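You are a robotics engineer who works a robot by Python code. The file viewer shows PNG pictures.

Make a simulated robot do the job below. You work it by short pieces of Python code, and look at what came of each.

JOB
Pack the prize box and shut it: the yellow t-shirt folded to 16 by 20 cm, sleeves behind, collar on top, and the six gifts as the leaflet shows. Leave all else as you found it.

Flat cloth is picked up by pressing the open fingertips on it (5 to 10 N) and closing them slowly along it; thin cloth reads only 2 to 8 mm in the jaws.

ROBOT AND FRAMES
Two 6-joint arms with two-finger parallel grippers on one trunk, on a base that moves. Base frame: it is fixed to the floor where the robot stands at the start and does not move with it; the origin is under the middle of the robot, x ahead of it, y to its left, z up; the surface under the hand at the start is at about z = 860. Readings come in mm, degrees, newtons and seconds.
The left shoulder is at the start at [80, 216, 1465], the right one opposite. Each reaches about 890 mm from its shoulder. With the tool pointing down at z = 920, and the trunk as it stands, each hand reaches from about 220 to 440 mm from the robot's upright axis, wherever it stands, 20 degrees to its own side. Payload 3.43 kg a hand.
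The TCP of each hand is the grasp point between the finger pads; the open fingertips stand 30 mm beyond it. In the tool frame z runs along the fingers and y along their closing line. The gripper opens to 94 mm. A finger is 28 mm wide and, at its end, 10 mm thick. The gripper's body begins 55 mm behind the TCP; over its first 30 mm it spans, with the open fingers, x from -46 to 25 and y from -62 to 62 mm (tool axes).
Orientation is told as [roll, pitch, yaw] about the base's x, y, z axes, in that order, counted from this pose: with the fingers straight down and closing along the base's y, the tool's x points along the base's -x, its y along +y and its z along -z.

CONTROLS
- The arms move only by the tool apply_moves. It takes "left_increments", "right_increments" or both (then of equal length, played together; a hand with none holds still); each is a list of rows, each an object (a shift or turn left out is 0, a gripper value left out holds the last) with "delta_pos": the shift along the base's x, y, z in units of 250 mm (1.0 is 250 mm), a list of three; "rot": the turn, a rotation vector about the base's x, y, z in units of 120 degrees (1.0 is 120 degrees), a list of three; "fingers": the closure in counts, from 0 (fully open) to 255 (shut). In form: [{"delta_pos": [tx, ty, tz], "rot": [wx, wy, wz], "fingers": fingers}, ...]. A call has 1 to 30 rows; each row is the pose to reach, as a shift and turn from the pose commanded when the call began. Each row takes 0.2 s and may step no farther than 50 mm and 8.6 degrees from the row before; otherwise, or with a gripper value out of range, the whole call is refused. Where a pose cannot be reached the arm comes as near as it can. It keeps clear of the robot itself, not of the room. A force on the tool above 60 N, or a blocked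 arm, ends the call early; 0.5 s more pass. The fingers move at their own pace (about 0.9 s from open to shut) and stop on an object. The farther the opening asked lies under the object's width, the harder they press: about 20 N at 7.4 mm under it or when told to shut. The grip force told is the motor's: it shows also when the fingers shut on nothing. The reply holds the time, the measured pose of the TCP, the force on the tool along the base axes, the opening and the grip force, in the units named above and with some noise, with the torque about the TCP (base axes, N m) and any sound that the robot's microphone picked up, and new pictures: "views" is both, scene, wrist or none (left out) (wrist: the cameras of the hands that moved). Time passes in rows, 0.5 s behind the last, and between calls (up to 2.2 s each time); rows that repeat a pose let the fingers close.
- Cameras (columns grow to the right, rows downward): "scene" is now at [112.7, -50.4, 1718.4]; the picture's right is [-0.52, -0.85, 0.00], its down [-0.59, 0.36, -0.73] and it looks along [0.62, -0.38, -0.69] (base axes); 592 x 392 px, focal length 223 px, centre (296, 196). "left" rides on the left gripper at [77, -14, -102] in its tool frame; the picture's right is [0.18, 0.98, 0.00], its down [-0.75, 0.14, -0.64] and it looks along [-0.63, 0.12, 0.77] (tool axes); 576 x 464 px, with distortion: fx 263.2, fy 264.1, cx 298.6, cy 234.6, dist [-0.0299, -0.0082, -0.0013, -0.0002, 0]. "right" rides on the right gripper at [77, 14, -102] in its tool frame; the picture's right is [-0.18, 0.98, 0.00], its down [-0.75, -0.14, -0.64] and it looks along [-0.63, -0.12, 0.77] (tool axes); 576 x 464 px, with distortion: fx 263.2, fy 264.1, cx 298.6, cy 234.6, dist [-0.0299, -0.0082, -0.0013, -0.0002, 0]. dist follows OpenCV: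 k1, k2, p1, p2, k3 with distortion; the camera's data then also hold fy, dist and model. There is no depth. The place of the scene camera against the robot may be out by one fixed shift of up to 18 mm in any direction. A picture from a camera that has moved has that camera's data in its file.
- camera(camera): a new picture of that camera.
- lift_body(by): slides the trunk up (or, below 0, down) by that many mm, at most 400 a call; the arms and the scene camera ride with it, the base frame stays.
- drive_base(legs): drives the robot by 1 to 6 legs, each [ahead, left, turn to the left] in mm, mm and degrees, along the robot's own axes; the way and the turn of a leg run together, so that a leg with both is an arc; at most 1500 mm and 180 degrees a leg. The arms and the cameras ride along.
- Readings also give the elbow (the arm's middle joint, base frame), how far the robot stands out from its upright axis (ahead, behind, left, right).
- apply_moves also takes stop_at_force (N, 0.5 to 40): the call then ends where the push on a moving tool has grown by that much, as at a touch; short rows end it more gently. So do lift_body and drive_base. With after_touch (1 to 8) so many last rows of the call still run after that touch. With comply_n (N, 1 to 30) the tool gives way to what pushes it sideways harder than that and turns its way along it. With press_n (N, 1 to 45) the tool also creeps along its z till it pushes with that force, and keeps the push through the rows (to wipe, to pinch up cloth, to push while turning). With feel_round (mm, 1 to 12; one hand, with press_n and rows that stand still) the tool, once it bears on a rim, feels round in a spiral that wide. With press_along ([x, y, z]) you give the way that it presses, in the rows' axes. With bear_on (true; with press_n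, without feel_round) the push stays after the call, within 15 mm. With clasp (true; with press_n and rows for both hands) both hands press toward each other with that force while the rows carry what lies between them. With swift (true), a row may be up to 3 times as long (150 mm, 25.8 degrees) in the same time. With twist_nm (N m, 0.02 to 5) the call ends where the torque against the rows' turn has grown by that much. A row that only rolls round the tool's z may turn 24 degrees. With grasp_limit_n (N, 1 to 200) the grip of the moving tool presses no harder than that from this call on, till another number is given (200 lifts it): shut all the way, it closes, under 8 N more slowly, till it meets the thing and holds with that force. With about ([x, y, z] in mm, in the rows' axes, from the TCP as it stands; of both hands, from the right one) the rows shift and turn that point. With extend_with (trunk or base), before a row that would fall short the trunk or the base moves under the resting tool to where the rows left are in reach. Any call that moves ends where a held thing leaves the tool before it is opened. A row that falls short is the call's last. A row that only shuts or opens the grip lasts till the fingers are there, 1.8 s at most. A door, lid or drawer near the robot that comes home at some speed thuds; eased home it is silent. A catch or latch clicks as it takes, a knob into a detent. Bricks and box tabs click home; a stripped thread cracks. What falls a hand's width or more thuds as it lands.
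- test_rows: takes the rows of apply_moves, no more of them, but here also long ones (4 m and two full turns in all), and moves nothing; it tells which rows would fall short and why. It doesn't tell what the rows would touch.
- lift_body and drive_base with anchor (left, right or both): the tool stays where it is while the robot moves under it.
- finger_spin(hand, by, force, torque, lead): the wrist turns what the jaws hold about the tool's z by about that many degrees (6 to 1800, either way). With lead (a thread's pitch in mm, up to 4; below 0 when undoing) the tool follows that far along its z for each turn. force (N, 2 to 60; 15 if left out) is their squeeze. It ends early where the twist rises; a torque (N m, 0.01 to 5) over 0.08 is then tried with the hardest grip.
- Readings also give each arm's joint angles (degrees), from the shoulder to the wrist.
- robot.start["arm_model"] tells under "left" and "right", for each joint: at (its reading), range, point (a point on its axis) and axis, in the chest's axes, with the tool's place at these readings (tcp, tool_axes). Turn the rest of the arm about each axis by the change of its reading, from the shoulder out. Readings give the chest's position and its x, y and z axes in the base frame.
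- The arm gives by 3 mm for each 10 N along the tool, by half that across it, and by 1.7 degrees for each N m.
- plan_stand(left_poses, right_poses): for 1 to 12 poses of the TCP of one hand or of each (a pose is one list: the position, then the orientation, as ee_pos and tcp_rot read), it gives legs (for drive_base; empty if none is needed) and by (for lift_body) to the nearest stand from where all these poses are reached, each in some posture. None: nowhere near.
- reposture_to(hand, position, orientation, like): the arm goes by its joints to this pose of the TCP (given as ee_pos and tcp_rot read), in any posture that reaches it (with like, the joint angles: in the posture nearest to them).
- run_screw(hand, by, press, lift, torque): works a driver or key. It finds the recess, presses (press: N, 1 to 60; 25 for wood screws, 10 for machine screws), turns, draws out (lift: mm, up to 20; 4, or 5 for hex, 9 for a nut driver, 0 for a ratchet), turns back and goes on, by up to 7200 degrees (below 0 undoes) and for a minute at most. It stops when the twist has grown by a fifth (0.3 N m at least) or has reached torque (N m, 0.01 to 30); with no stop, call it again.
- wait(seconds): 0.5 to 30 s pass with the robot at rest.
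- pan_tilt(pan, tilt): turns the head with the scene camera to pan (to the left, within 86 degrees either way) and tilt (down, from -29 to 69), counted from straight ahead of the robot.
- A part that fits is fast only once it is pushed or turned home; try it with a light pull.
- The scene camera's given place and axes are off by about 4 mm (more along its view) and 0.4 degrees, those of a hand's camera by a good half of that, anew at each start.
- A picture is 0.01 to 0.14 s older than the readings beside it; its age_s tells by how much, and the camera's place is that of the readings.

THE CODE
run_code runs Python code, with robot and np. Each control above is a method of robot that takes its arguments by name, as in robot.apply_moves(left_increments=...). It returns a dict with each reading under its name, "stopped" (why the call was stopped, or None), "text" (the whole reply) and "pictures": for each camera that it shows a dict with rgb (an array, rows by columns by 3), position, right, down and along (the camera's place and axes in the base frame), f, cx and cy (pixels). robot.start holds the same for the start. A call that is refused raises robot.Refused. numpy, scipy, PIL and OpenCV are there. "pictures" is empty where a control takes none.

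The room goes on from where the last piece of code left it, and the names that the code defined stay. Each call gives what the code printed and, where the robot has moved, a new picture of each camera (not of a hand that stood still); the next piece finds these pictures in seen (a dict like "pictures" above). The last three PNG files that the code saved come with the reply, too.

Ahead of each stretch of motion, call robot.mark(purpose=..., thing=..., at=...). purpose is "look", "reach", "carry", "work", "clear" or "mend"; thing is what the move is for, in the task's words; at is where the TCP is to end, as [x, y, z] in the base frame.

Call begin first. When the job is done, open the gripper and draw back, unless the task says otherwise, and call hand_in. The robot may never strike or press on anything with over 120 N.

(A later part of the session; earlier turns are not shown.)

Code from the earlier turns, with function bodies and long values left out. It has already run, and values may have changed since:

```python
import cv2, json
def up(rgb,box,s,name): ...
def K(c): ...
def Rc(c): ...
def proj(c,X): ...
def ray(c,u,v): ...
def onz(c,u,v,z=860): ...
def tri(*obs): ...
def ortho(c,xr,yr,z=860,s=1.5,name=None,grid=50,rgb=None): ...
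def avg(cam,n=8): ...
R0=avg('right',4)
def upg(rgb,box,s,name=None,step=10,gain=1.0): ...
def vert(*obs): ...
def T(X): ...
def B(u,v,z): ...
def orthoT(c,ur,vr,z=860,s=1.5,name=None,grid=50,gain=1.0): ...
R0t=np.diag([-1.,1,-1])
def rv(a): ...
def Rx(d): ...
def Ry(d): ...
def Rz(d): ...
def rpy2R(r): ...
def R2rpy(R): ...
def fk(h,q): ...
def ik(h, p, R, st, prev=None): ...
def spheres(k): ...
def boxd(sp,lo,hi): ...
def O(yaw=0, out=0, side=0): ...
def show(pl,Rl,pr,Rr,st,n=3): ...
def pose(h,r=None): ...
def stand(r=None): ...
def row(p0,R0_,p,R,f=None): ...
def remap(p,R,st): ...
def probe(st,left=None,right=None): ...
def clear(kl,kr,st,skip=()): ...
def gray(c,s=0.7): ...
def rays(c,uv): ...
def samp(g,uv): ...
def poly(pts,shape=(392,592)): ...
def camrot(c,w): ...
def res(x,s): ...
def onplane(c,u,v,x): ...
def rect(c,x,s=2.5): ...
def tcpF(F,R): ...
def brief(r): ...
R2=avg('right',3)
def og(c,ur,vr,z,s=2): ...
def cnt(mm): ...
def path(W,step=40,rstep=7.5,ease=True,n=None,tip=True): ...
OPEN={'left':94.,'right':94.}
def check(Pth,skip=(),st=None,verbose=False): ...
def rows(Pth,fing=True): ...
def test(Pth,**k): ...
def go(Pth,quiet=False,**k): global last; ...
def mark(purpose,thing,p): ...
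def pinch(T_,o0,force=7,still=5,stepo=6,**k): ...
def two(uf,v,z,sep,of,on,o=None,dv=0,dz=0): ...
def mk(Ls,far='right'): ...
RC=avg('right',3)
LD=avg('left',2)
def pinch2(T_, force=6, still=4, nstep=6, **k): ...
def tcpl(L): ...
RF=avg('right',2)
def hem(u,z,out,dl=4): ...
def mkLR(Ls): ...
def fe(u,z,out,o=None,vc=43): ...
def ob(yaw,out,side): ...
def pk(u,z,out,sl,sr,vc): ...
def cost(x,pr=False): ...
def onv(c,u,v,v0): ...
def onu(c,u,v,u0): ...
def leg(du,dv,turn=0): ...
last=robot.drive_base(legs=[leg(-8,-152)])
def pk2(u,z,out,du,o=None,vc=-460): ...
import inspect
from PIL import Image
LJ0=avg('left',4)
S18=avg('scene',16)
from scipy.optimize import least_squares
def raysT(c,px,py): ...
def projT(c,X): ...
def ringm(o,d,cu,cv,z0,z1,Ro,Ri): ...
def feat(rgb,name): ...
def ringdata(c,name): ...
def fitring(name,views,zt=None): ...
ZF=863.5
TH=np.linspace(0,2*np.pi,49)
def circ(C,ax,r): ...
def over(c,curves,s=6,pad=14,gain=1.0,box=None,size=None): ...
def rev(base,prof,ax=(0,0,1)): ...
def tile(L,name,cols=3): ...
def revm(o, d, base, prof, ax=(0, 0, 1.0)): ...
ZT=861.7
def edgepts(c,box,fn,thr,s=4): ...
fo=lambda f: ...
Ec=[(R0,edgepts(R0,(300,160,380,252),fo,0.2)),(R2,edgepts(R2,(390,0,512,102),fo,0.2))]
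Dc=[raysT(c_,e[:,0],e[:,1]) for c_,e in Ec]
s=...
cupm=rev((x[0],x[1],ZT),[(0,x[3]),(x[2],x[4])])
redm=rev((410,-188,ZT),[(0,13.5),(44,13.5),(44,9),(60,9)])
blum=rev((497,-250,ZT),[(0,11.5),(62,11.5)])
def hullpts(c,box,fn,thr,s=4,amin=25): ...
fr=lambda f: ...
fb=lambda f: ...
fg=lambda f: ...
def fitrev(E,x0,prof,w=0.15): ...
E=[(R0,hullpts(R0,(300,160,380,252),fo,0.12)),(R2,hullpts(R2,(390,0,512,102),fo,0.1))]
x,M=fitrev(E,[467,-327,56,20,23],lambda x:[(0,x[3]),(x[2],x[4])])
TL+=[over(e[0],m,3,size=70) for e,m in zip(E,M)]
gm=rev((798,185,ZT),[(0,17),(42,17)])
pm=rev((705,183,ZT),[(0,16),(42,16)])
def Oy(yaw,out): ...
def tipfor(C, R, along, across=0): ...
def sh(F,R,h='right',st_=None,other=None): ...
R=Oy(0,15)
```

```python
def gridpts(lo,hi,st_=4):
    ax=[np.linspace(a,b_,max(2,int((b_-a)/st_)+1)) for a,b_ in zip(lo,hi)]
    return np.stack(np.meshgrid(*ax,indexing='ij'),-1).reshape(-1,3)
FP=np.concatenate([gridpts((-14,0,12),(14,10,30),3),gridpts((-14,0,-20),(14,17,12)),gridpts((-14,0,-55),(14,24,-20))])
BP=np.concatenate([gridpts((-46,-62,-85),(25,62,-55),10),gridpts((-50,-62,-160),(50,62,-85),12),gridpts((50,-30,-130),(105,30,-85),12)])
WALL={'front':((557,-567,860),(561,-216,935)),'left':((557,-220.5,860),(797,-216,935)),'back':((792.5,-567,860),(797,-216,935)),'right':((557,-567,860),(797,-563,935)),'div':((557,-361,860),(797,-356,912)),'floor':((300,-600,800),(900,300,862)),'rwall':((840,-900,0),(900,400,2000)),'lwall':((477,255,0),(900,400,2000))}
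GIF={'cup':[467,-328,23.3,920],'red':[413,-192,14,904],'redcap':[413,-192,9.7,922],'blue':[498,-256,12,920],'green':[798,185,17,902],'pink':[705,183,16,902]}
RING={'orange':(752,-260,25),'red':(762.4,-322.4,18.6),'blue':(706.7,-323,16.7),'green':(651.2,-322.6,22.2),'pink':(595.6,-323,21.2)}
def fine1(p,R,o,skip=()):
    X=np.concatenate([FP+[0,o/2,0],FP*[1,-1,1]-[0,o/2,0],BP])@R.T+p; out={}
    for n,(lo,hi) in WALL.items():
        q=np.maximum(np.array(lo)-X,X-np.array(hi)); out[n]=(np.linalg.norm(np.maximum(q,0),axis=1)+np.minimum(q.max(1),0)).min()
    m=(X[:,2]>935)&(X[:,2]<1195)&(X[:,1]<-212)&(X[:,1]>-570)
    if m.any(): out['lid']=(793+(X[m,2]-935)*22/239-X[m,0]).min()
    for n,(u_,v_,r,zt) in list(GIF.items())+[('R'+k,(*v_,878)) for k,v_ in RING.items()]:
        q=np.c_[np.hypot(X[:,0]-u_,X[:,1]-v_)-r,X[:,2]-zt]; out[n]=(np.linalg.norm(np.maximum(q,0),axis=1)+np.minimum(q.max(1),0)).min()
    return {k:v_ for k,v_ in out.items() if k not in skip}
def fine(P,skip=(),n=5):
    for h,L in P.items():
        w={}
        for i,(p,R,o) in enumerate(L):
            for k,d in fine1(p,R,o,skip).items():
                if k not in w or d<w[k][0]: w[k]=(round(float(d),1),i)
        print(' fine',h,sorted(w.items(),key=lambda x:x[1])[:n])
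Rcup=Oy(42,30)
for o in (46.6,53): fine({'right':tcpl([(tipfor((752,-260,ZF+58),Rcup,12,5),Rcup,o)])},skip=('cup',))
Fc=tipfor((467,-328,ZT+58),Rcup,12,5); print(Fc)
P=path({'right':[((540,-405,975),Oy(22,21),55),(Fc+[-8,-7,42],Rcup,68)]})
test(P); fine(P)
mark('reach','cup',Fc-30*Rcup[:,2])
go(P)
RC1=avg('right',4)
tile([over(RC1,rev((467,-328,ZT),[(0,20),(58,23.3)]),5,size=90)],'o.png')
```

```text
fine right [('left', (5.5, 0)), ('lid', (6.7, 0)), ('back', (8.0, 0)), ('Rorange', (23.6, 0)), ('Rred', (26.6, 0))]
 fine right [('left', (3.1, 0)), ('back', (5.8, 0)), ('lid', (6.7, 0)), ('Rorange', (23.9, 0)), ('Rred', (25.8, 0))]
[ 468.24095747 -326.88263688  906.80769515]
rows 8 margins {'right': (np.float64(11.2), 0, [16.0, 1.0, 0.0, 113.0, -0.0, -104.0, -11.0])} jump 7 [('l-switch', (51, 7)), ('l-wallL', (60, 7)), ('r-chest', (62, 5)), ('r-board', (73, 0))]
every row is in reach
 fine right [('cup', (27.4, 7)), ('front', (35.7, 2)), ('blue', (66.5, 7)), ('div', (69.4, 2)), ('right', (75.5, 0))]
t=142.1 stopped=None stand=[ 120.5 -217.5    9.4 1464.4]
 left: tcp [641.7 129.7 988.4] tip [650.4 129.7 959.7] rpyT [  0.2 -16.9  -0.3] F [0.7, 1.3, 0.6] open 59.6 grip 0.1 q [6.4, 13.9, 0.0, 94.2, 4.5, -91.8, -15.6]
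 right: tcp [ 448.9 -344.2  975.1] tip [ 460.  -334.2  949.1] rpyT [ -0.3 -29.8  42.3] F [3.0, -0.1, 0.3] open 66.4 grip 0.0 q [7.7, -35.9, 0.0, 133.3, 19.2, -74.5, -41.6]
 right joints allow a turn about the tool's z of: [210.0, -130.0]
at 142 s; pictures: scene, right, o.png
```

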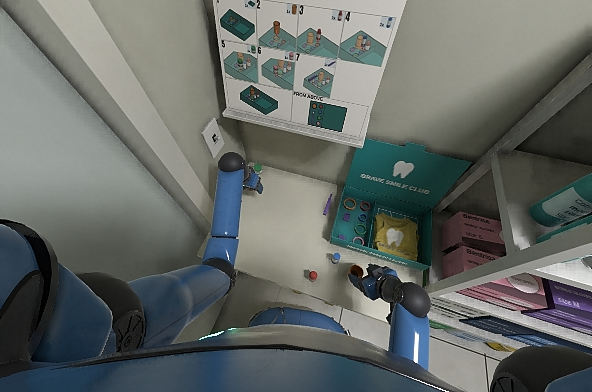

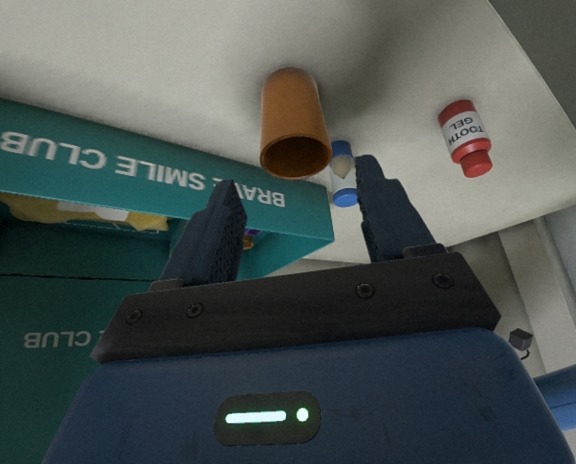

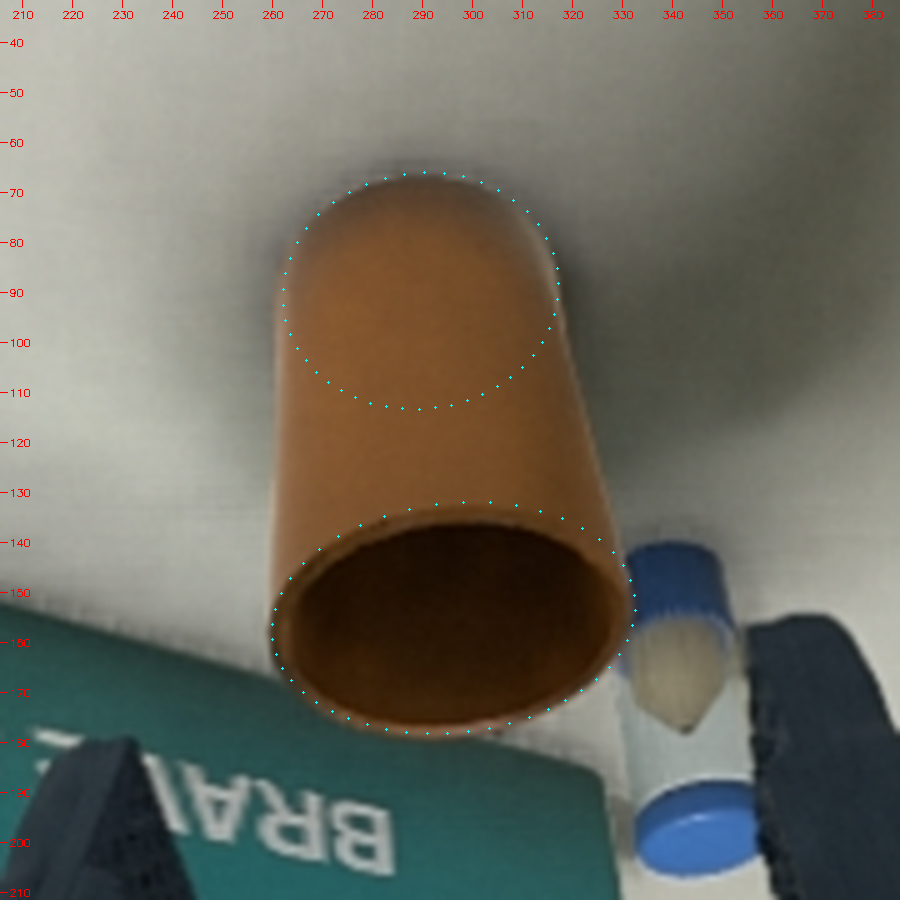

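```python
def fingm(h,o=None,r=None):
    r=r or last; p,R=pose(h,r); o=r[h+'_opening'] if o is None else o; C=[]
    for s_ in (1,-1):
        t=np.linspace(0,1,12)[:,None]
        for A,Bq in (((14,0,30),(14,10,30)),((14,0,30),(14,0,-20)),((14,10,30),(14,10,12)),((14,0,30),(-14,0,30)),((-14,0,30),(-14,0,-20))):
            X=np.array(A)+t*(np.array(Bq)-A); X[:,1]=s_*(X[:,1]+o/2); C.append(X@R.T+p)
    return C
tile([over(RC1,fingm('right'),5,box=(180,135,420,275),gain=1.8)],'o.png')
print(last['right_opening'])
```

```text
66.4
at 142 s; pictures: o.png
```

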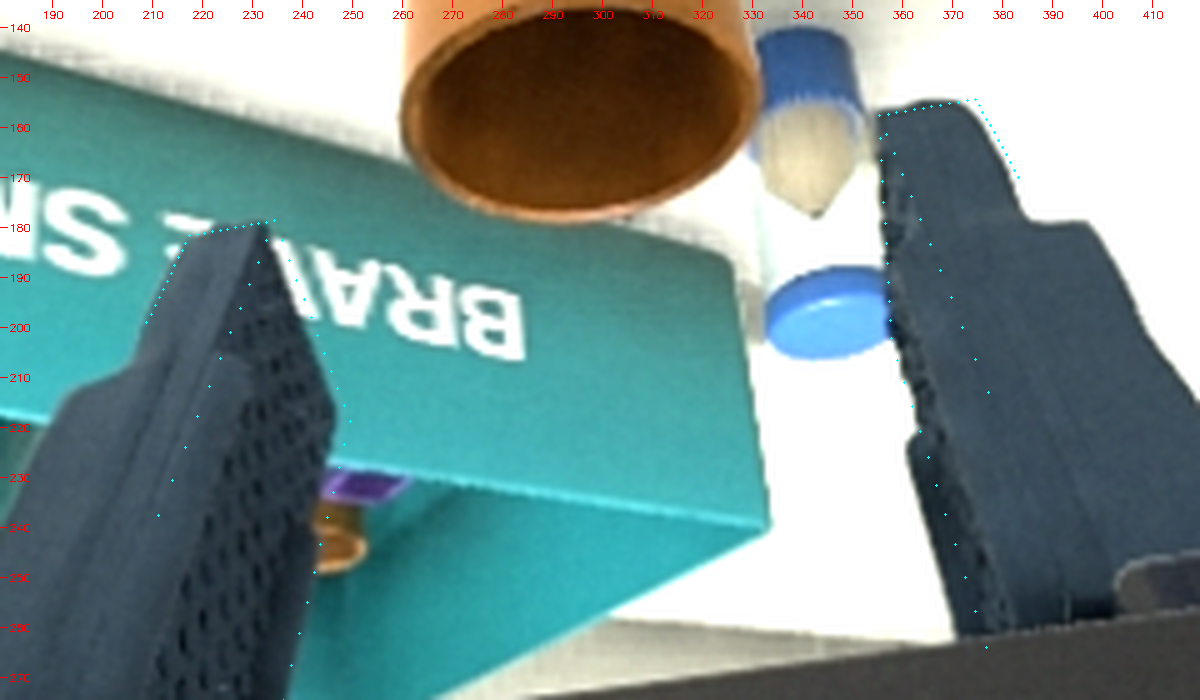

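```python
Fc=tipfor((467.2,-327.7,ZT+57.5),Rcup,12,5)
P=path({'right':[(Fc+[-2,-2,16],Rcup,62),(Fc,Rcup,58)]},step=22)
fine(P)
P['right']+=tcpl([(Fc,Rcup,58),(Fc,Rcup,0)])
go(P,grasp_limit_n=16)
RC2=avg('right',4)
tile([over(RC2,rev((467.2,-327.7,ZT),[(0,20),(57.5,23.2)]),4,size=120,gain=1.4)],'o.png')
```

```text
fine right [('cup', (5.6, 3)), ('floor', (37.3, 3)), ('blue', (45.1, 3)), ('front', (53.5, 3)), ('div', (54.1, 3))]
t=144.3 stopped=None stand=[ 120.5 -217.4    9.4 1464.4]
 left: tcp [641.7 129.8 988.4] tip [650.4 129.8 959.7] rpyT [  0.2 -16.9  -0.3] F [0.6, 1.4, 0.5] open 59.6 grip 0.1 q [6.4, 13.9, 0.0, 94.2, 4.5, -91.8, -15.6]
 right: tcp [ 457.9 -336.   931.8] tip [ 468.9 -326.   905.8] rpyT [  0.2 -29.8  42. ] F [2.0, 0.4, 0.7] open 46.8 grip 15.0 q [5.1, -33.7, 0.0, 124.5, 19.3, -67.6, -41.2]
 right joints allow a turn about the tool's z of: [210.0, -130.0]
at 144 s; pictures: scene, right, o.png
```

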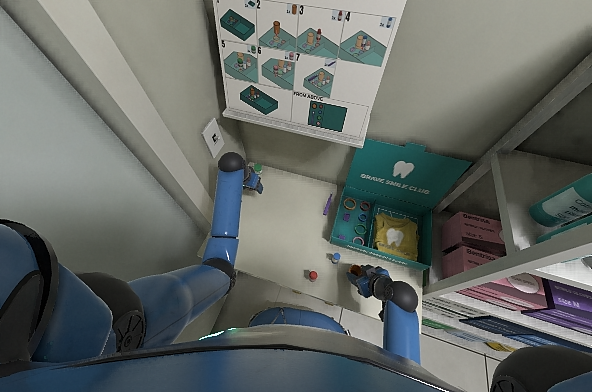

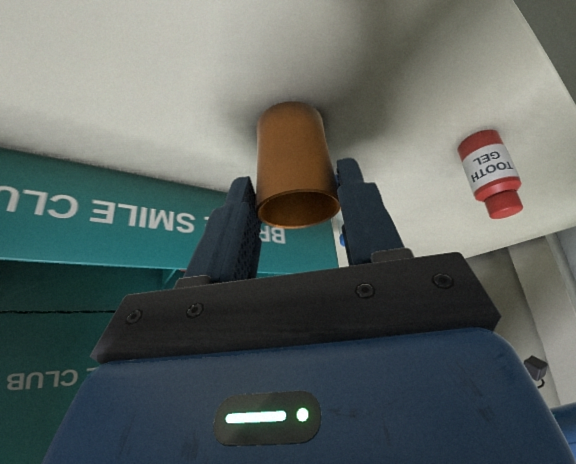

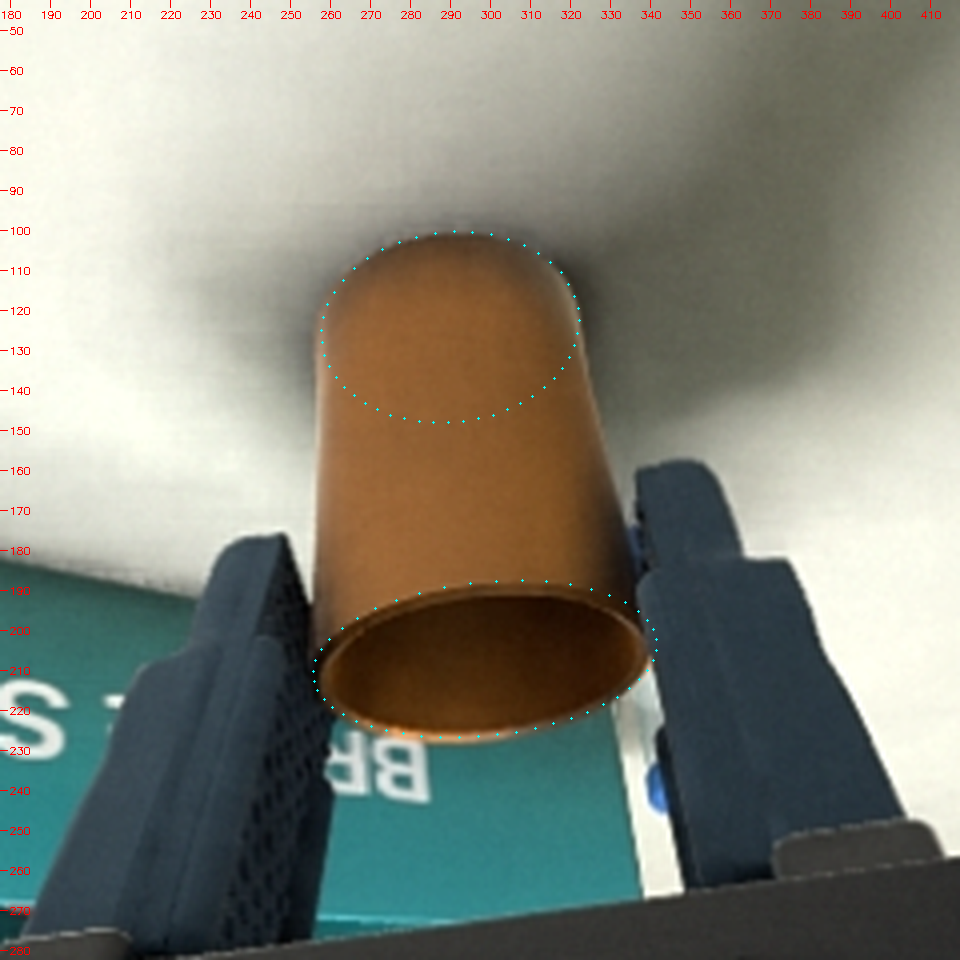

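```python
HELD={}
def hold(h,base,ax=(0,0,1)):
    p,R=pose(h); HELD[h]=(R.T@(np.asarray(base,float)-p),R.T@np.asarray(ax,float))
def tipat(h,base,R): return np.asarray(base,float)-R@HELD[h][0]+30*R[:,2]
def heldnow(h):
    p,R=pose(h); return p+R@HELD[h][0],R@HELD[h][1]
def heldpath(h,P): print(' held base',[(p+R@HELD[h][0]).round().astype(int).tolist() for p,R,o in P[h]])
hold('right',(467.3,-327.8,ZT))
W=[(468,-327,905),(490,-322,948),(560,-305,958),(660,-282,945),(735,-266,912),(751.5,-260.3,887)]
P=path({'right':[(tipat('right',w,Rcup),Rcup,0) for w in W]},step=36)
heldpath('right',P); test(P); fine({'right':[(p,R,47) for p,R,o in P['right']]},skip=('cup',))
mark('carry','cup',tipat('right',(752,-260,ZF),Rcup)-30*Rcup[:,2])
go(P)
RC3=avg('right',6); B_,A_=heldnow('right'); print(B_,A_)
ringm_=lambda n,ri:rev((RING[n][0],RING[n][1],0),[(878,RING[n][2]),(878,ri),(ZF,RING[n][2])])
tile([over(RC3,rev(B_,[(0,20),(57.5,23.2)],A_)+ringm_('orange',22),5,size=100,gain=1.6)],'o.png')
```

```text
held base [[468, -328, 883], [471, -326, 919], [490, -322, 948], [524, -314, 956], [559, -305, 958], [594, -297, 956], [629, -289, 951], [663, -281, 944], [697, -275, 934], [728, -268, 917], [746, -263, 898], [752, -260, 887]]
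rows 12 margins {'right': (np.float64(9.6), 2, [3.0, -29.0, 0.0, 137.0, 17.0, -84.0, -34.0])} jump 9 [('r-lid1', (15, 11)), ('r-lid2', (17, 11)), ('l-switch', (50, 0)), ('r-lid3', (52, 10))]
every row is in reach
 fine right [('left', (5.8, 11)), ('back', (8.7, 11)), ('lid', (8.9, 11)), ('Rorange', (46.1, 11)), ('blue', (46.4, 0))]
t=146.5 stopped=stopped in row 8 (right hand): the held thing left the tool; the commanded pose is now the measured one stand=[ 119.5 -217.6    9.4 1464.4]
 left: tcp [641.  129.7 988.7] tip [649.7 129.7 960. ] rpyT [  0.2 -16.9  -0.3] F [1.3, 0.9, -0.6] open 59.6 grip 0.0 q [6.4, 13.9, 0.0, 94.2, 4.5, -91.8, -15.6]
 right: tcp [ 634.7 -294.2 1018.6] tip [ 646.  -284.   992.8] rpyT [  0.  -30.5  41.9] F [2.2, 0.5, -0.6] open 10.8 grip 0.1 q [0.4, -2.5, 0.0, 116.3, 15.9, -87.6, -29.5]
 right joints allow a turn about the tool's z of: [200.0, -140.0]
 stopped in row 8 (right hand): the held thing left the tool; the commanded pose is now the measured one
[ 644.89755783 -285.61633407  948.65847684] [-0.01111417 -0.00590255  0.99992081]
at 147 s; pictures: scene, right, o.png
```

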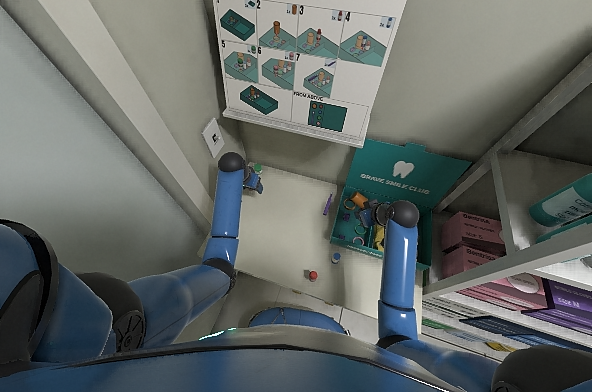

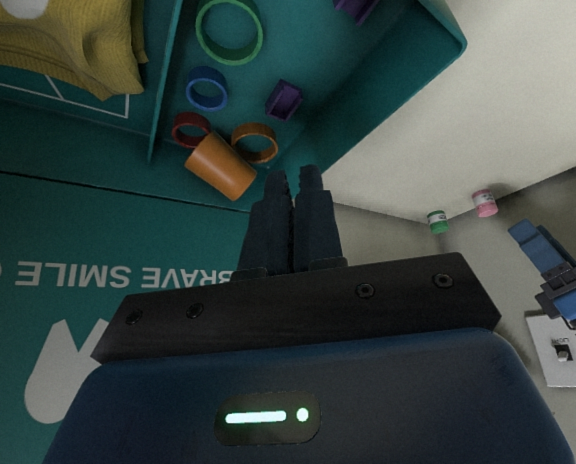

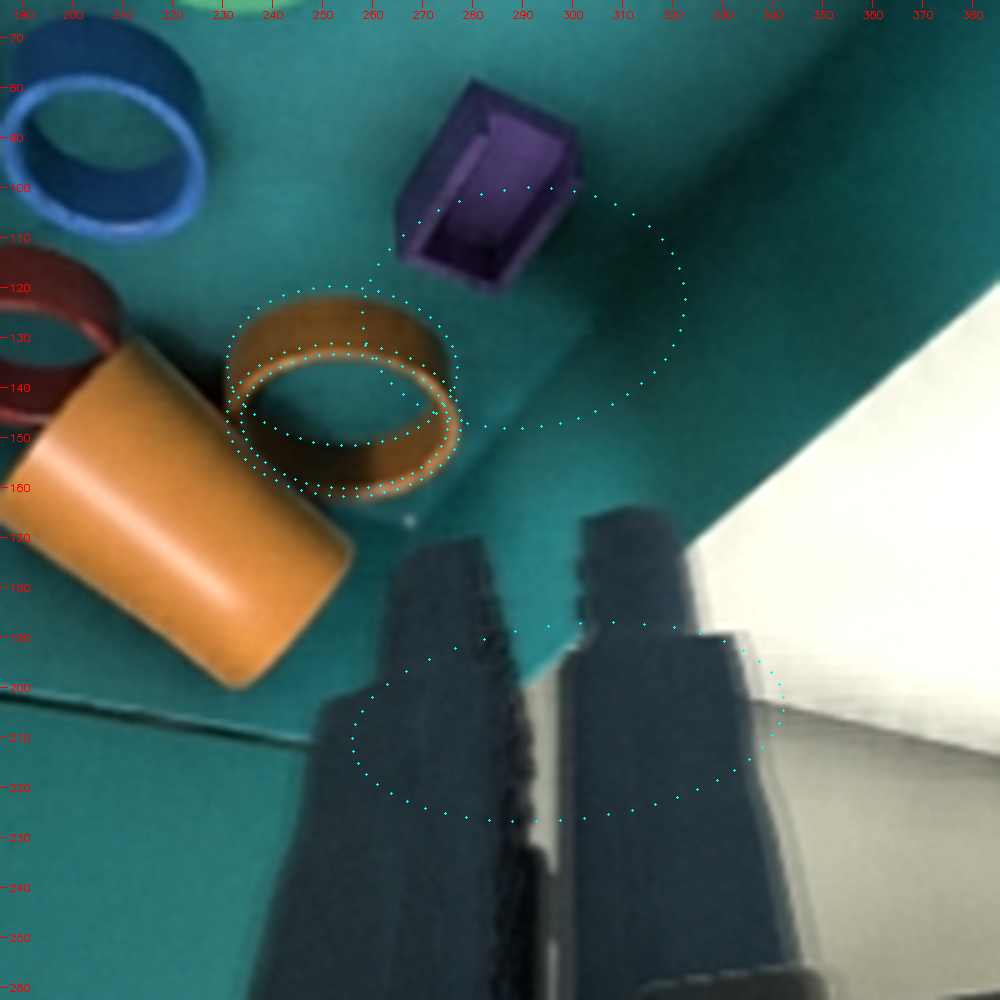

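```python
print(last['text'])
RC4=avg('right',8); S19=avg('scene',12); LJ1=avg('left',4)
i1=upg(RC4['rgb'],(150,90,300,215),6,gain=1.5); i2=upg(S19['rgb'],(335,180,385,230),15,gain=1.4)
tile([i1,i2],'o.png',2)
Image.fromarray(LJ1['rgb']).save('o2.png')
```

```text
time_s: 146.5
left_ee_pos: [653.5, 25.5, 988.7]
left_tcp_rot: [0.2, -16.9, -9.5]
left_ft_force: [1.3, 0.9, -0.6]
left_wrist_torque: [0.08, 0.2, 0.15]
left_opening: 59.6
left_finger_force: 0.0
left_joint angles: [6.4, 13.9, 0.0, 94.2, 4.5, -91.8, -15.6]
left_elbow: [284.0, -3.0, 1122.0]
right_ee_pos: [579.5, -391.9, 1018.6]
right_tcp_rot: [0.0, -30.5, 32.7]
right_ft_force: [2.2, 0.5, -0.6]
right_wrist_torque: [0.1, 0.24, -0.03]
right_opening: 10.8
right_finger_force: 0.1
right_joint angles: [0.4, -2.5, 0.0, 116.3, 15.9, -87.6, -29.5]
right_elbow: [187.0, -449.0, 1101.0]
right joints allow a turn about the tool's z of: [200.0, -140.0]
trunk travel left (down, up): [-796.0, 44.0]
robot x, y, heading: [82.9, -234.7, 0.2]
stands out: [600.0, 380.0, 380.0, 380.0]
chest position: [83.2, -233.9, 1464.4]
chest axes: [[1.0, 0.0085, 0.0005], [-0.0085, 1.0, 0.0], [-0.0005, 0.0, 1.0]]
head pan, tilt: [8.1, 57.9]
stopped in row 8 (right hand): the held thing left the tool; the commanded pose is now the measured one
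at 147 s; pictures: o.png, o2.png
```

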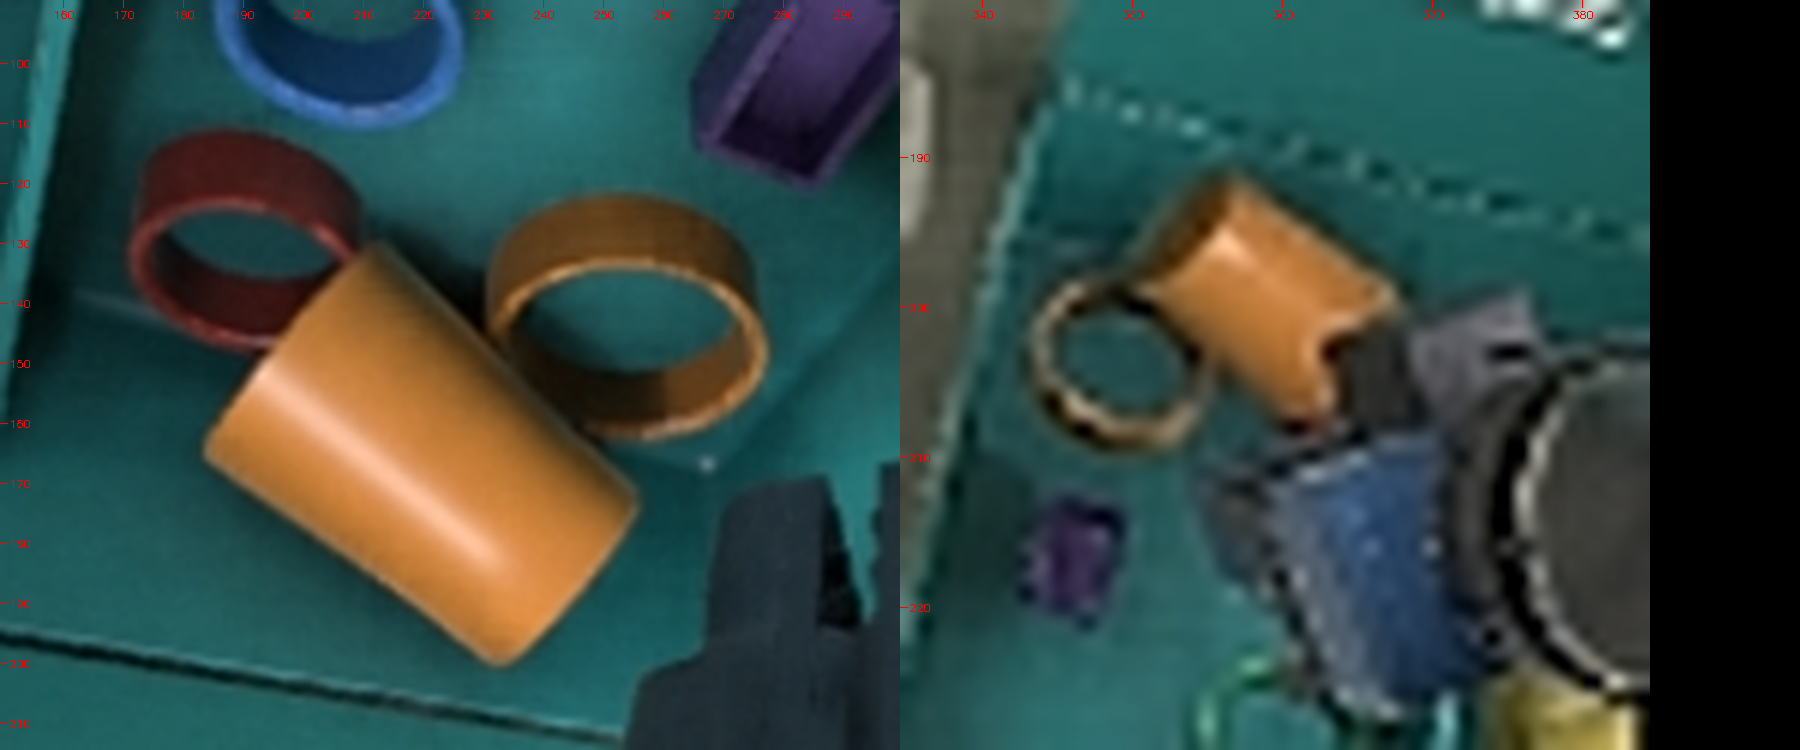

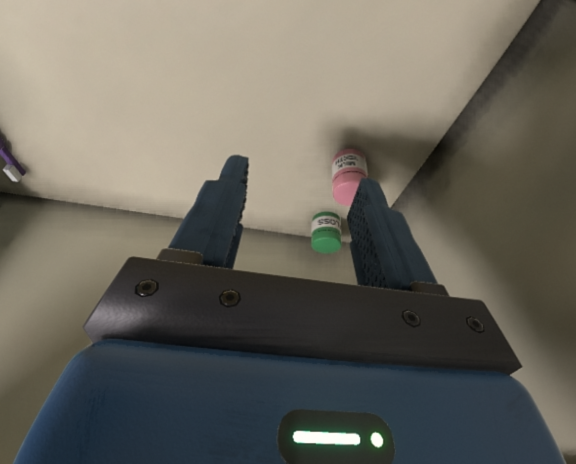

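```python
from scipy.spatial import ConvexHull
def silres(c,pts,curves):
    Q=np.concatenate([projT(c,X) for X in curves]); H=ConvexHull(Q).equations
    return (np.asarray(pts,float)@H[:,:2].T+H[:,2]).max(1)
def axis(az,el): return np.array([np.cos(np.radians(az))*np.cos(np.radians(el)),np.sin(np.radians(az))*np.cos(np.radians(el)),np.sin(np.radians(el))])
tp=lambda X,Y:(150+X/6-0.5,90+Y/6-0.5)
pw=[tp(*q) for q in [(203,452),(228,397),(275,332),(325,275),(370,243),(385,247),(440,302),(500,363),(570,432),(630,492),(638,508),(610,552),(565,606),(515,657),(497,665),(430,625),(350,567),(270,508),(215,468)]]
ts=lambda X,Y:(335+(X-900)/15-0.5,180+Y/15-0.5)
ps=[ts(*q) for q in [(1232,170),(1290,208),(1350,258),(1398,293),(1133,275),(1155,230),(1195,188),(1215,365),(1270,408),(1300,428)]]
CUP=[(0,20),(58,23.3)]
for az0 in (-90,90):
    def res(x):
        A=axis(x[3],x[4]); C=rev(x[:3]-29*A,CUP,A)
        return np.r_[silres(RC4,pw,C),silres(S19,np.array(ps)-x[5:7],C),x[5:7]*0.7]
    s=least_squares(res,[770,-295,900,az0,0,0,0],diff_step=1e-5); print(s.x.round(1),np.std(s.fun).round(2))
    if az0==-90: x1=s.x
    else: x2=s.x
TL=[]
for x in (x1,x2):
    A=axis(x[3],x[4]); C=rev(x[:3]-29*A,CUP,A); TL+=[over(RC4,C,5,size=55,gain=1.4),over(S19,C+ringm_('orange',22),15,size=18,gain=1.4)]
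    print('ends',(x[:3]-29*A).round(1),(x[:3]+29*A).round(1),'max u',max(q[:,0].max() for q in C),'min z',min(q[:,2].min() for q in C))
tile(TL,'o.png',2)
```

```text
[ 7.658e+02 -2.909e+02  9.040e+02 -9.450e+01 -3.140e+01 -3.000e-01
  6.000e-01] 0.41
[ 7.620e+02 -2.946e+02  9.051e+02  7.810e+01  2.580e+01 -8.000e-01
  1.000e-01] 0.99
ends [ 767.7 -266.2  919.1] [ 763.9 -315.6  888.9] max u 787.6665141103721 min z 869.0492082903447
ends [ 756.7 -320.2  892.5] [ 767.4 -269.1  917.7] max u 790.2829264159317 min z 874.471945414143
at 147 s; pictures: o.png
```

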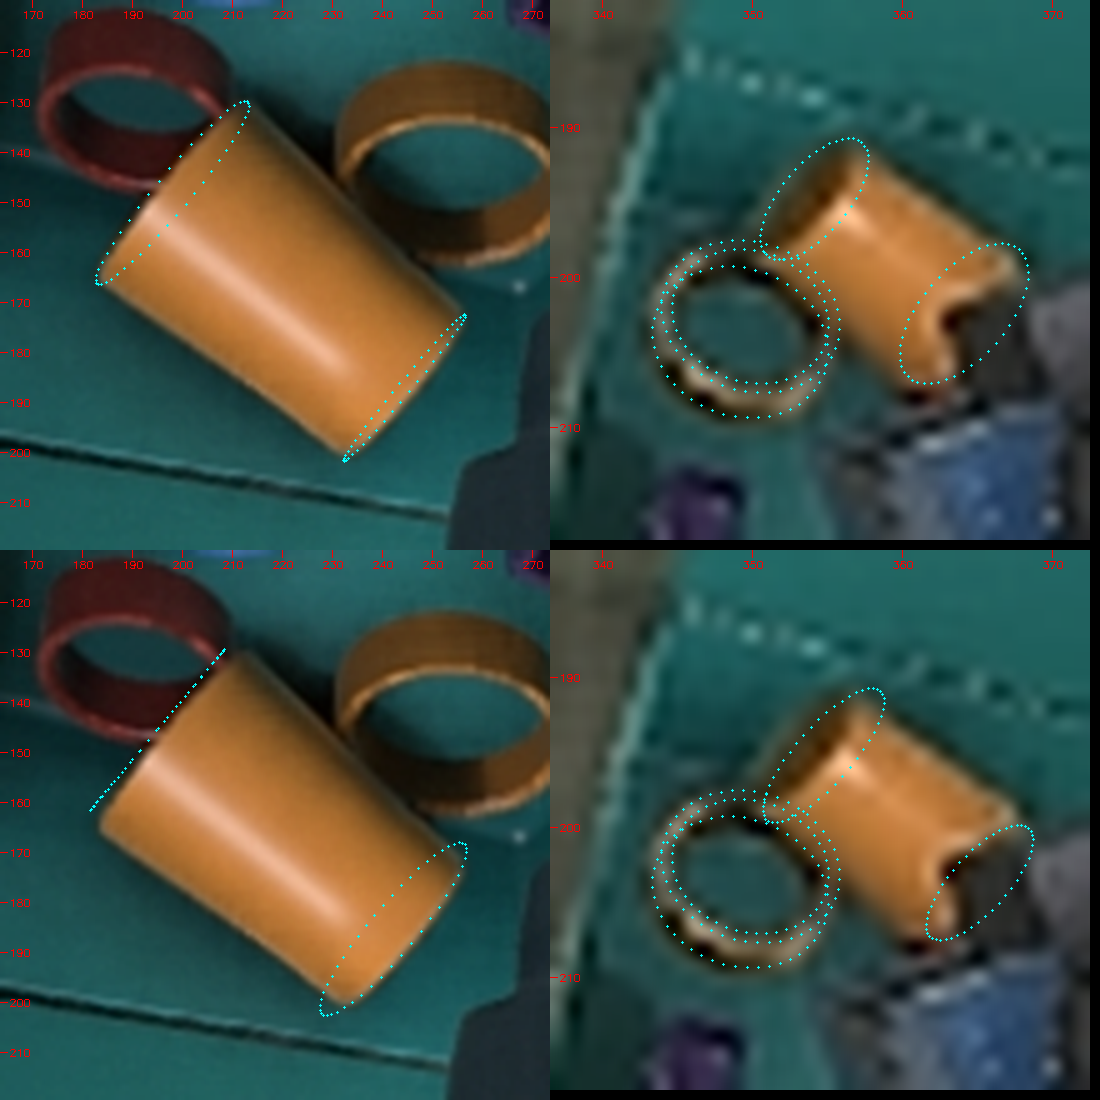

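```python
o_=T(np.array(RC4['position'])); print(o_)
Ca=axis(x1[3],x1[4]); d_=(x1[:3]-o_)/np.linalg.norm(x1[:3]-o_); Cc=x1[:3]+5*d_; print(Cc,Ca)
GIF.pop('cup',None)
def cupd(p,R,o,C,A):
    X=np.concatenate([FP+[0,o/2,0],FP*[1,-1,1]-[0,o/2,0],BP])@R.T+p-C; t=X@A; r=np.linalg.norm(X-t[:,None]*A,axis=1)
    q=np.c_[r-(21.65+t*3.3/58),np.abs(t)-29]; d=np.linalg.norm(np.maximum(q,0),axis=1)+np.minimum(q.max(1),0)
    n=len(FP); return d[:n].min().round(1),d[n:2*n].min().round(1)
def RA_(side,t,az=-4.5): return Rz(az)@Rx(side)@Ry(-t)@R0t
for side in (31,26,22):
  for t in (18,24):
    R=RA_(side,t); F=Cc-4*R[:,2]+1.5*R[:,1]; print(side,t,F.round(1),cupd(F-30*R[:,2],R,72,Cc,Ca),end='')
    fine({'right':tcpl([(F,R,72)])}); sh(F,R)
```

```text
[ 538.8 -360.8 1067. ]
[ 769.72284486 -289.69000218  901.20370175] [-0.06648599 -0.85083773 -0.52120511]
31 18 [ 768.4 -290.3  905.2] (np.float64(8.5), np.float64(5.3)) fine right [('Rred', (-0.2, 0)), ('div', (0.5, 0)), ('back', (7.9, 0)), ('lid', (9.4, 0)), ('floor', (15.8, 0))]
[ 768. -290.  905.] l [  7.  14.  94.   5. -92. -16.] mg 23 D 518| r [  7.  16.  75.  29. -70.   7.] mg 45 D 584| [('r-lid1', 9), ('r-lid2', 17), ('l-switch', 51)]
31 24 [ 768.1 -290.2  905.1] (np.float64(8.5), np.float64(5.3)) fine right [('div', (-1.6, 0)), ('Rred', (-1.5, 0)), ('back', (8.8, 0)), ('lid', (10.8, 0)), ('floor', (14.5, 0))]
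[ 768. -290.  905.] l [  7.  14.  94.   5. -92. -16.] mg 23 D 518| r [  6.  12.  79.  27. -63.   8.] mg 52 D 572| [('r-lid1', 12), ('r-lid2', 28), ('l-switch', 51)]
26 18 [ 768.5 -289.9  905.3] (np.float64(8.3), np.float64(3.4)) fine right [('Rred', (3.2, 0)), ('div', (3.7, 0)), ('back', (7.7, 0)), ('lid', (11.4, 0)), ('floor', (19.2, 0))]
[ 768. -290.  905.] l [  7.  14.  94.   5. -92. -16.] mg 23 D 518| r [  5.  16.  77.  23. -71.  10.] mg 44 D 580| [('r-lid1', 9), ('r-lid2', 16), ('l-switch', 51)]
26 24 [ 768.1 -289.8  905.1] (np.float64(8.1), np.float64(3.4)) fine right [('Rred', (1.9, 0)), ('div', (2.8, 0)), ('back', (8.6, 0)), ('lid', (11.8, 0)), ('floor', (17.9, 0))]
[ 768. -290.  905.] l [  7.  14.  94.   5. -92. -16.] mg 23 D 518| r [  4.  13.  80.  21. -65.  11.] mg 50 D 568| [('r-lid1', 12), ('r-lid2', 27), ('l-switch', 51)]
22 18 [ 768.5 -289.6  905.3] (np.float64(7.9), np.float64(2.2)) fine right [('Rred', (6.0, 0)), ('div', (6.1, 0)), ('back', (7.5, 0)), ('lid', (12.2, 0)), ('floor', (22.0, 0))]
[ 768. -290.  905.] l [  7.  14.  94.   5. -92. -16.] mg 23 D 518| r [  3.  17.  77.  18. -72.  12.] mg 43 D 578| [('r-lid1', 9), ('r-lid2', 15), ('l-switch', 51)]
22 24 [ 768.1 -289.5  905.2] (np.float64(7.7), np.float64(2.1)) fine right [('Rred', (4.6, 0)), ('div', (6.3, 0)), ('back', (8.5, 0)), ('lid', (12.9, 0)), ('floor', (20.6, 0))]
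[ 768. -290.  905.] l [  7.  14.  94.   5. -92. -16.] mg 23 D 518| r [  2.  13.  81.  16. -66.  14.] mg 49 D 566| [('r-lid1', 12), ('r-lid2', 27), ('l-switch', 51)]
at 147 s; pictures: none, as the robot has not moved
```

```python
RA1=RA_(25,19); FA=Cc-4*RA1[:,2]+1.0*RA1[:,1]
OPEN['right']=10.8
P=path({'right':[(FA-62*RA1[:,2]+[-14,6,6],Rz(6)@RA_(21,20),66),(FA-40*RA1[:,2],RA1,73)]},step=32)
test(P); fine(P); print([cupd(*r_,Cc,Ca) for r_ in P['right']][-2:])
mark('mend','cup',FA-30*RA1[:,2])
go(P)
RC5=avg('right',6)
tile([over(RC5,rev(Cc-29*Ca,CUP,Ca)+fingm('right')+ringm_('orange',22)[:1]+ringm_('red',15.3)[:1],5,box=(190,60,410,250),gain=1.6)],'o.png')
```

```text
rows 9 margins {'right': (np.float64(24.1), 2, [2.0, 3.0, 0.0, 111.0, 15.0, -91.0, -14.0])} jump 6 [('r-lid1', (24, 8)), ('r-lid2', (32, 8)), ('l-switch', (51, 8)), ('r-lid3', (53, 8))]
every row is in reach
 fine right [('div', (11.6, 8)), ('lid', (25.1, 8)), ('back', (27.9, 8)), ('Rred', (40.2, 8)), ('Rblue', (43.0, 8))]
[(np.float64(33.3), np.float64(33.8)), (np.float64(24.3), np.float64(24.2))]
t=149.0 stopped=None stand=[ 120.7 -217.5    9.4 1464.4]
 left: tcp [641.8 129.7 988.3] tip [650.5 129.7 959.6] rpyT [  0.2 -16.9  -0.3] F [0.7, 0.8, 0.0] open 59.6 grip 0.0 q [6.4, 13.9, 0.0, 94.2, 4.5, -91.8, -15.6]
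 right: tcp [ 744.3 -316.5  964.3] tip [ 754.8 -305.3  938.5] rpyT [ 26.2 -16.9 -12.7] F [1.7, 0.5, 0.4] open 71.6 grip 0.0 q [6.6, 13.1, 0.0, 87.3, 21.2, -77.8, 11.5]
 right joints allow a turn about the tool's z of: [160.0, -180.0]
at 149 s; pictures: scene, right, o.png
```

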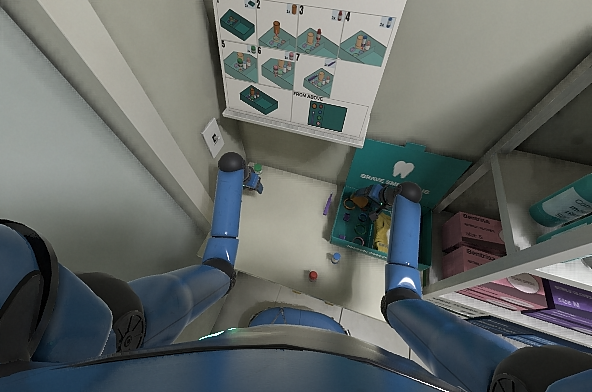

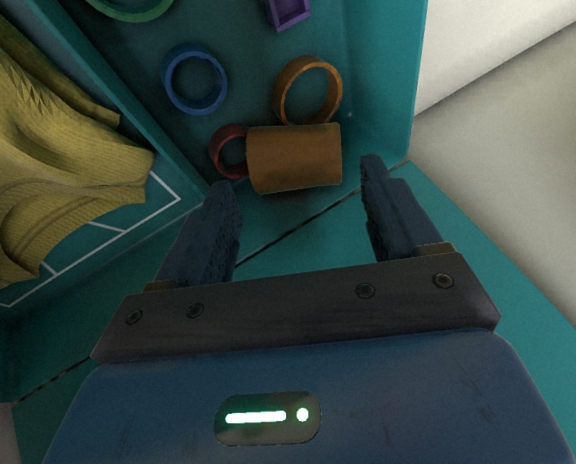

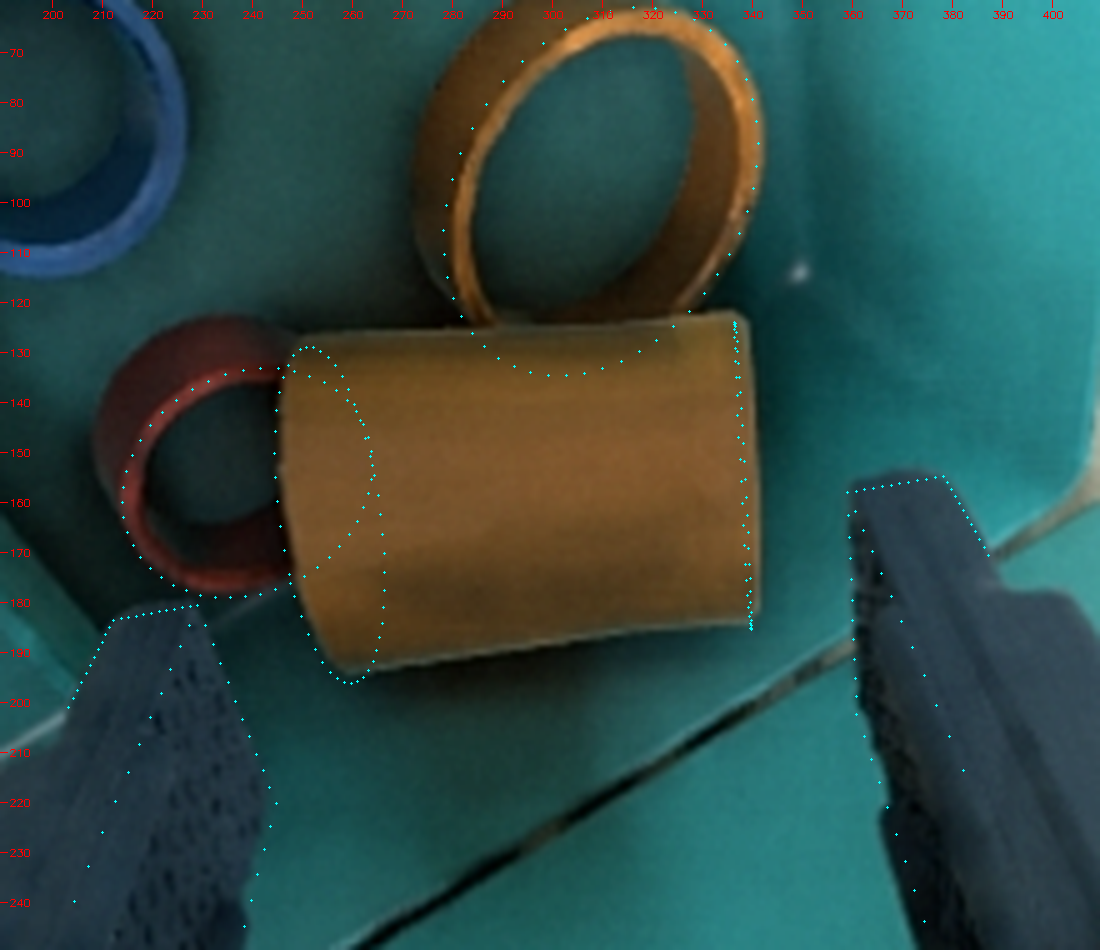

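```python
t5=lambda X,Y:(190+X/5-0.5,60+Y/5-0.5)
p5=[t5(*q) for q in [(300,335),(283,380),(280,460),(295,560),(318,630),(345,671),(450,657),(600,636),(740,623),(759,605),(761,520),(755,400),(747,320),(730,312),(620,318),(480,325),(380,330)]]
def res(x):
    A=axis(x[3],x[4]); C=rev(x[:3]-x[5]/2*A,[(0,x[6]-1),(1,x[6]),(x[5],x[7])],A)
    return np.r_[silres(RC4,pw,C),silres(RC5,p5,C)]
s=least_squares(res,[*Cc,-94,-31,59,20,23.3],diff_step=1e-5); x=s.x; print(x.round(1),np.std(s.fun).round(2))
Cc=x[:3]; Ca=axis(x[3],x[4]); C=rev(Cc-x[5]/2*Ca,[(0,x[6]),(x[5],x[7])],Ca); print(max(q[:,0].max() for q in C),min(q[:,2].min() for q in C))
tile([over(RC4,C,5,size=55,gain=1.4),over(RC5,C,4,size=68,gain=1.6)],'o.png',2)
for side in (25,27):
    R=RA_(side,19,x[3]+90); F=Cc-4*R[:,2]+1.0*R[:,1]; print(F.round(1),cupd(F-30*R[:,2],R,72,Cc,Ca)); fine({'right':tcpl([(F,R,72)])})
```

```text
[ 768.4 -288.6  901.7  -92.6  -33.1   58.5   19.7   23.5] 0.9
790.7246833208651 866.132072949371
[ 767.1 -289.2  905.6] (np.float64(7.5), np.float64(3.0))
 fine right [('Rred', (4.0, 0)), ('div', (4.9, 0)), ('back', (10.4, 0)), ('lid', (14.2, 0)), ('floor', (20.0, 0))]
[ 767.1 -289.3  905.6] (np.float64(7.7), np.float64(3.7))
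 fine right [('Rred', (2.6, 0)), ('div', (3.5, 0)), ('back', (10.4, 0)), ('lid', (13.1, 0)), ('floor', (18.6, 0))]
at 149 s; pictures: o.png
```

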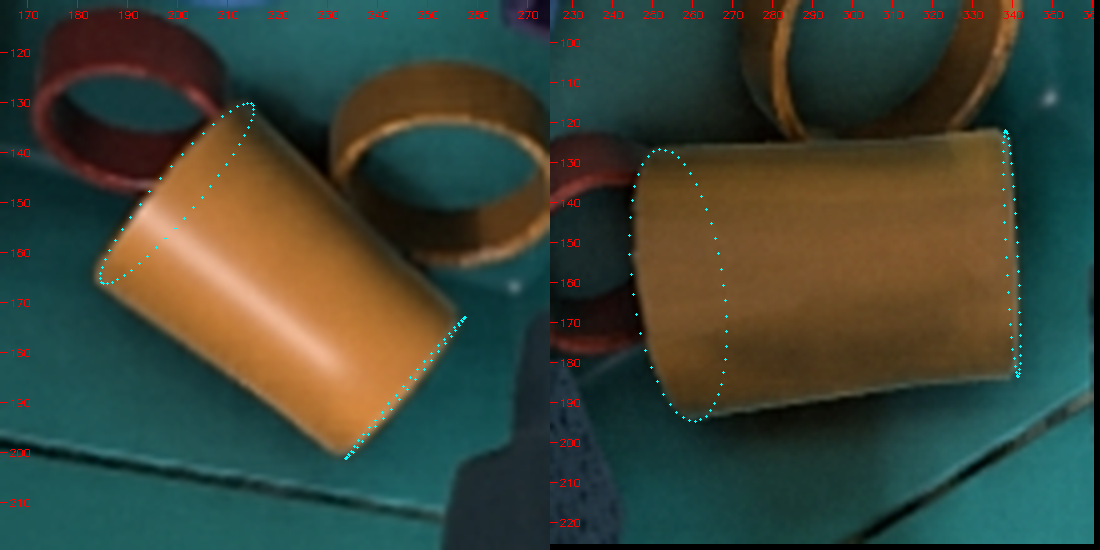

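```python
RA1=RA_(27,19,-2.6); FA=Cc-3.5*RA1[:,2]+0.8*RA1[:,1]
P=path({'right':[(FA-18*RA1[:,2],RA1,72),(FA,RA1,72)]},step=16)
fine(P); print([cupd(*r_,Cc,Ca) for r_ in P['right']])
go(P,stop_at_force=8)
if not last['stopped']:
    go({'right':tcpl([(FA,RA1,0)])},grasp_limit_n=10)
RC6=avg('right',6)
tile([over(RC6,rev(Cc-29.2*Ca,CUP,Ca)+fingm('right'),5,box=(190,90,410,270),gain=1.8)],'o.png')
```

```text
fine right [('Rred', (2.1, 3)), ('div', (3.2, 1)), ('back', (10.3, 3)), ('lid', (12.9, 3)), ('floor', (18.1, 3))]
[(np.float64(15.2), np.float64(14.7)), (np.float64(9.2), np.float64(3.9)), (np.float64(7.9), np.float64(3.9)), (np.float64(7.5), np.float64(3.9))]
t=151.5 stopped=None stand=[ 120.6 -217.4    9.4 1464.4]
 left: tcp [641.7 129.8 988.3] tip [650.4 129.8 959.6] rpyT [  0.2 -16.9  -0.3] F [0.7, 0.8, -0.1] open 59.6 grip 0.2 q [6.4, 13.9, 0.0, 94.2, 4.5, -91.8, -15.6]
 right: tcp [ 756.7 -301.8  930.6] tip [ 767.1 -289.4  905.4] rpyT [ 28.4 -17.1 -11.5] F [1.5, 0.2, 0.6] open 71.6 grip 0.1 q [5.9, 15.4, 0.0, 77.4, 24.5, -70.5, 7.2]
 right joints allow a turn about the tool's z of: [160.0, -180.0]
t=152.6 stopped=None stand=[ 120.4 -217.3    9.4 1464.4]
 left: tcp [641.6 129.8 988.4] tip [650.3 129.9 959.7] rpyT [  0.2 -16.9  -0.3] F [0.7, 1.0, 0.0] open 59.6 grip 0.3 q [6.4, 13.9, 0.0, 94.2, 4.5, -91.8, -15.6]
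 right: tcp [ 756.7 -301.7  930.9] tip [ 766.9 -289.3  905.6] rpyT [ 28.3 -16.7 -11.5] F [0.9, 0.9, 0.7] open 60.4 grip 9.0 q [5.9, 15.6, 0.0, 77.2, 24.4, -70.9, 7.4]
 right joints allow a turn about the tool's z of: [160.0, -180.0]
at 153 s; pictures: scene, right, o.png
```

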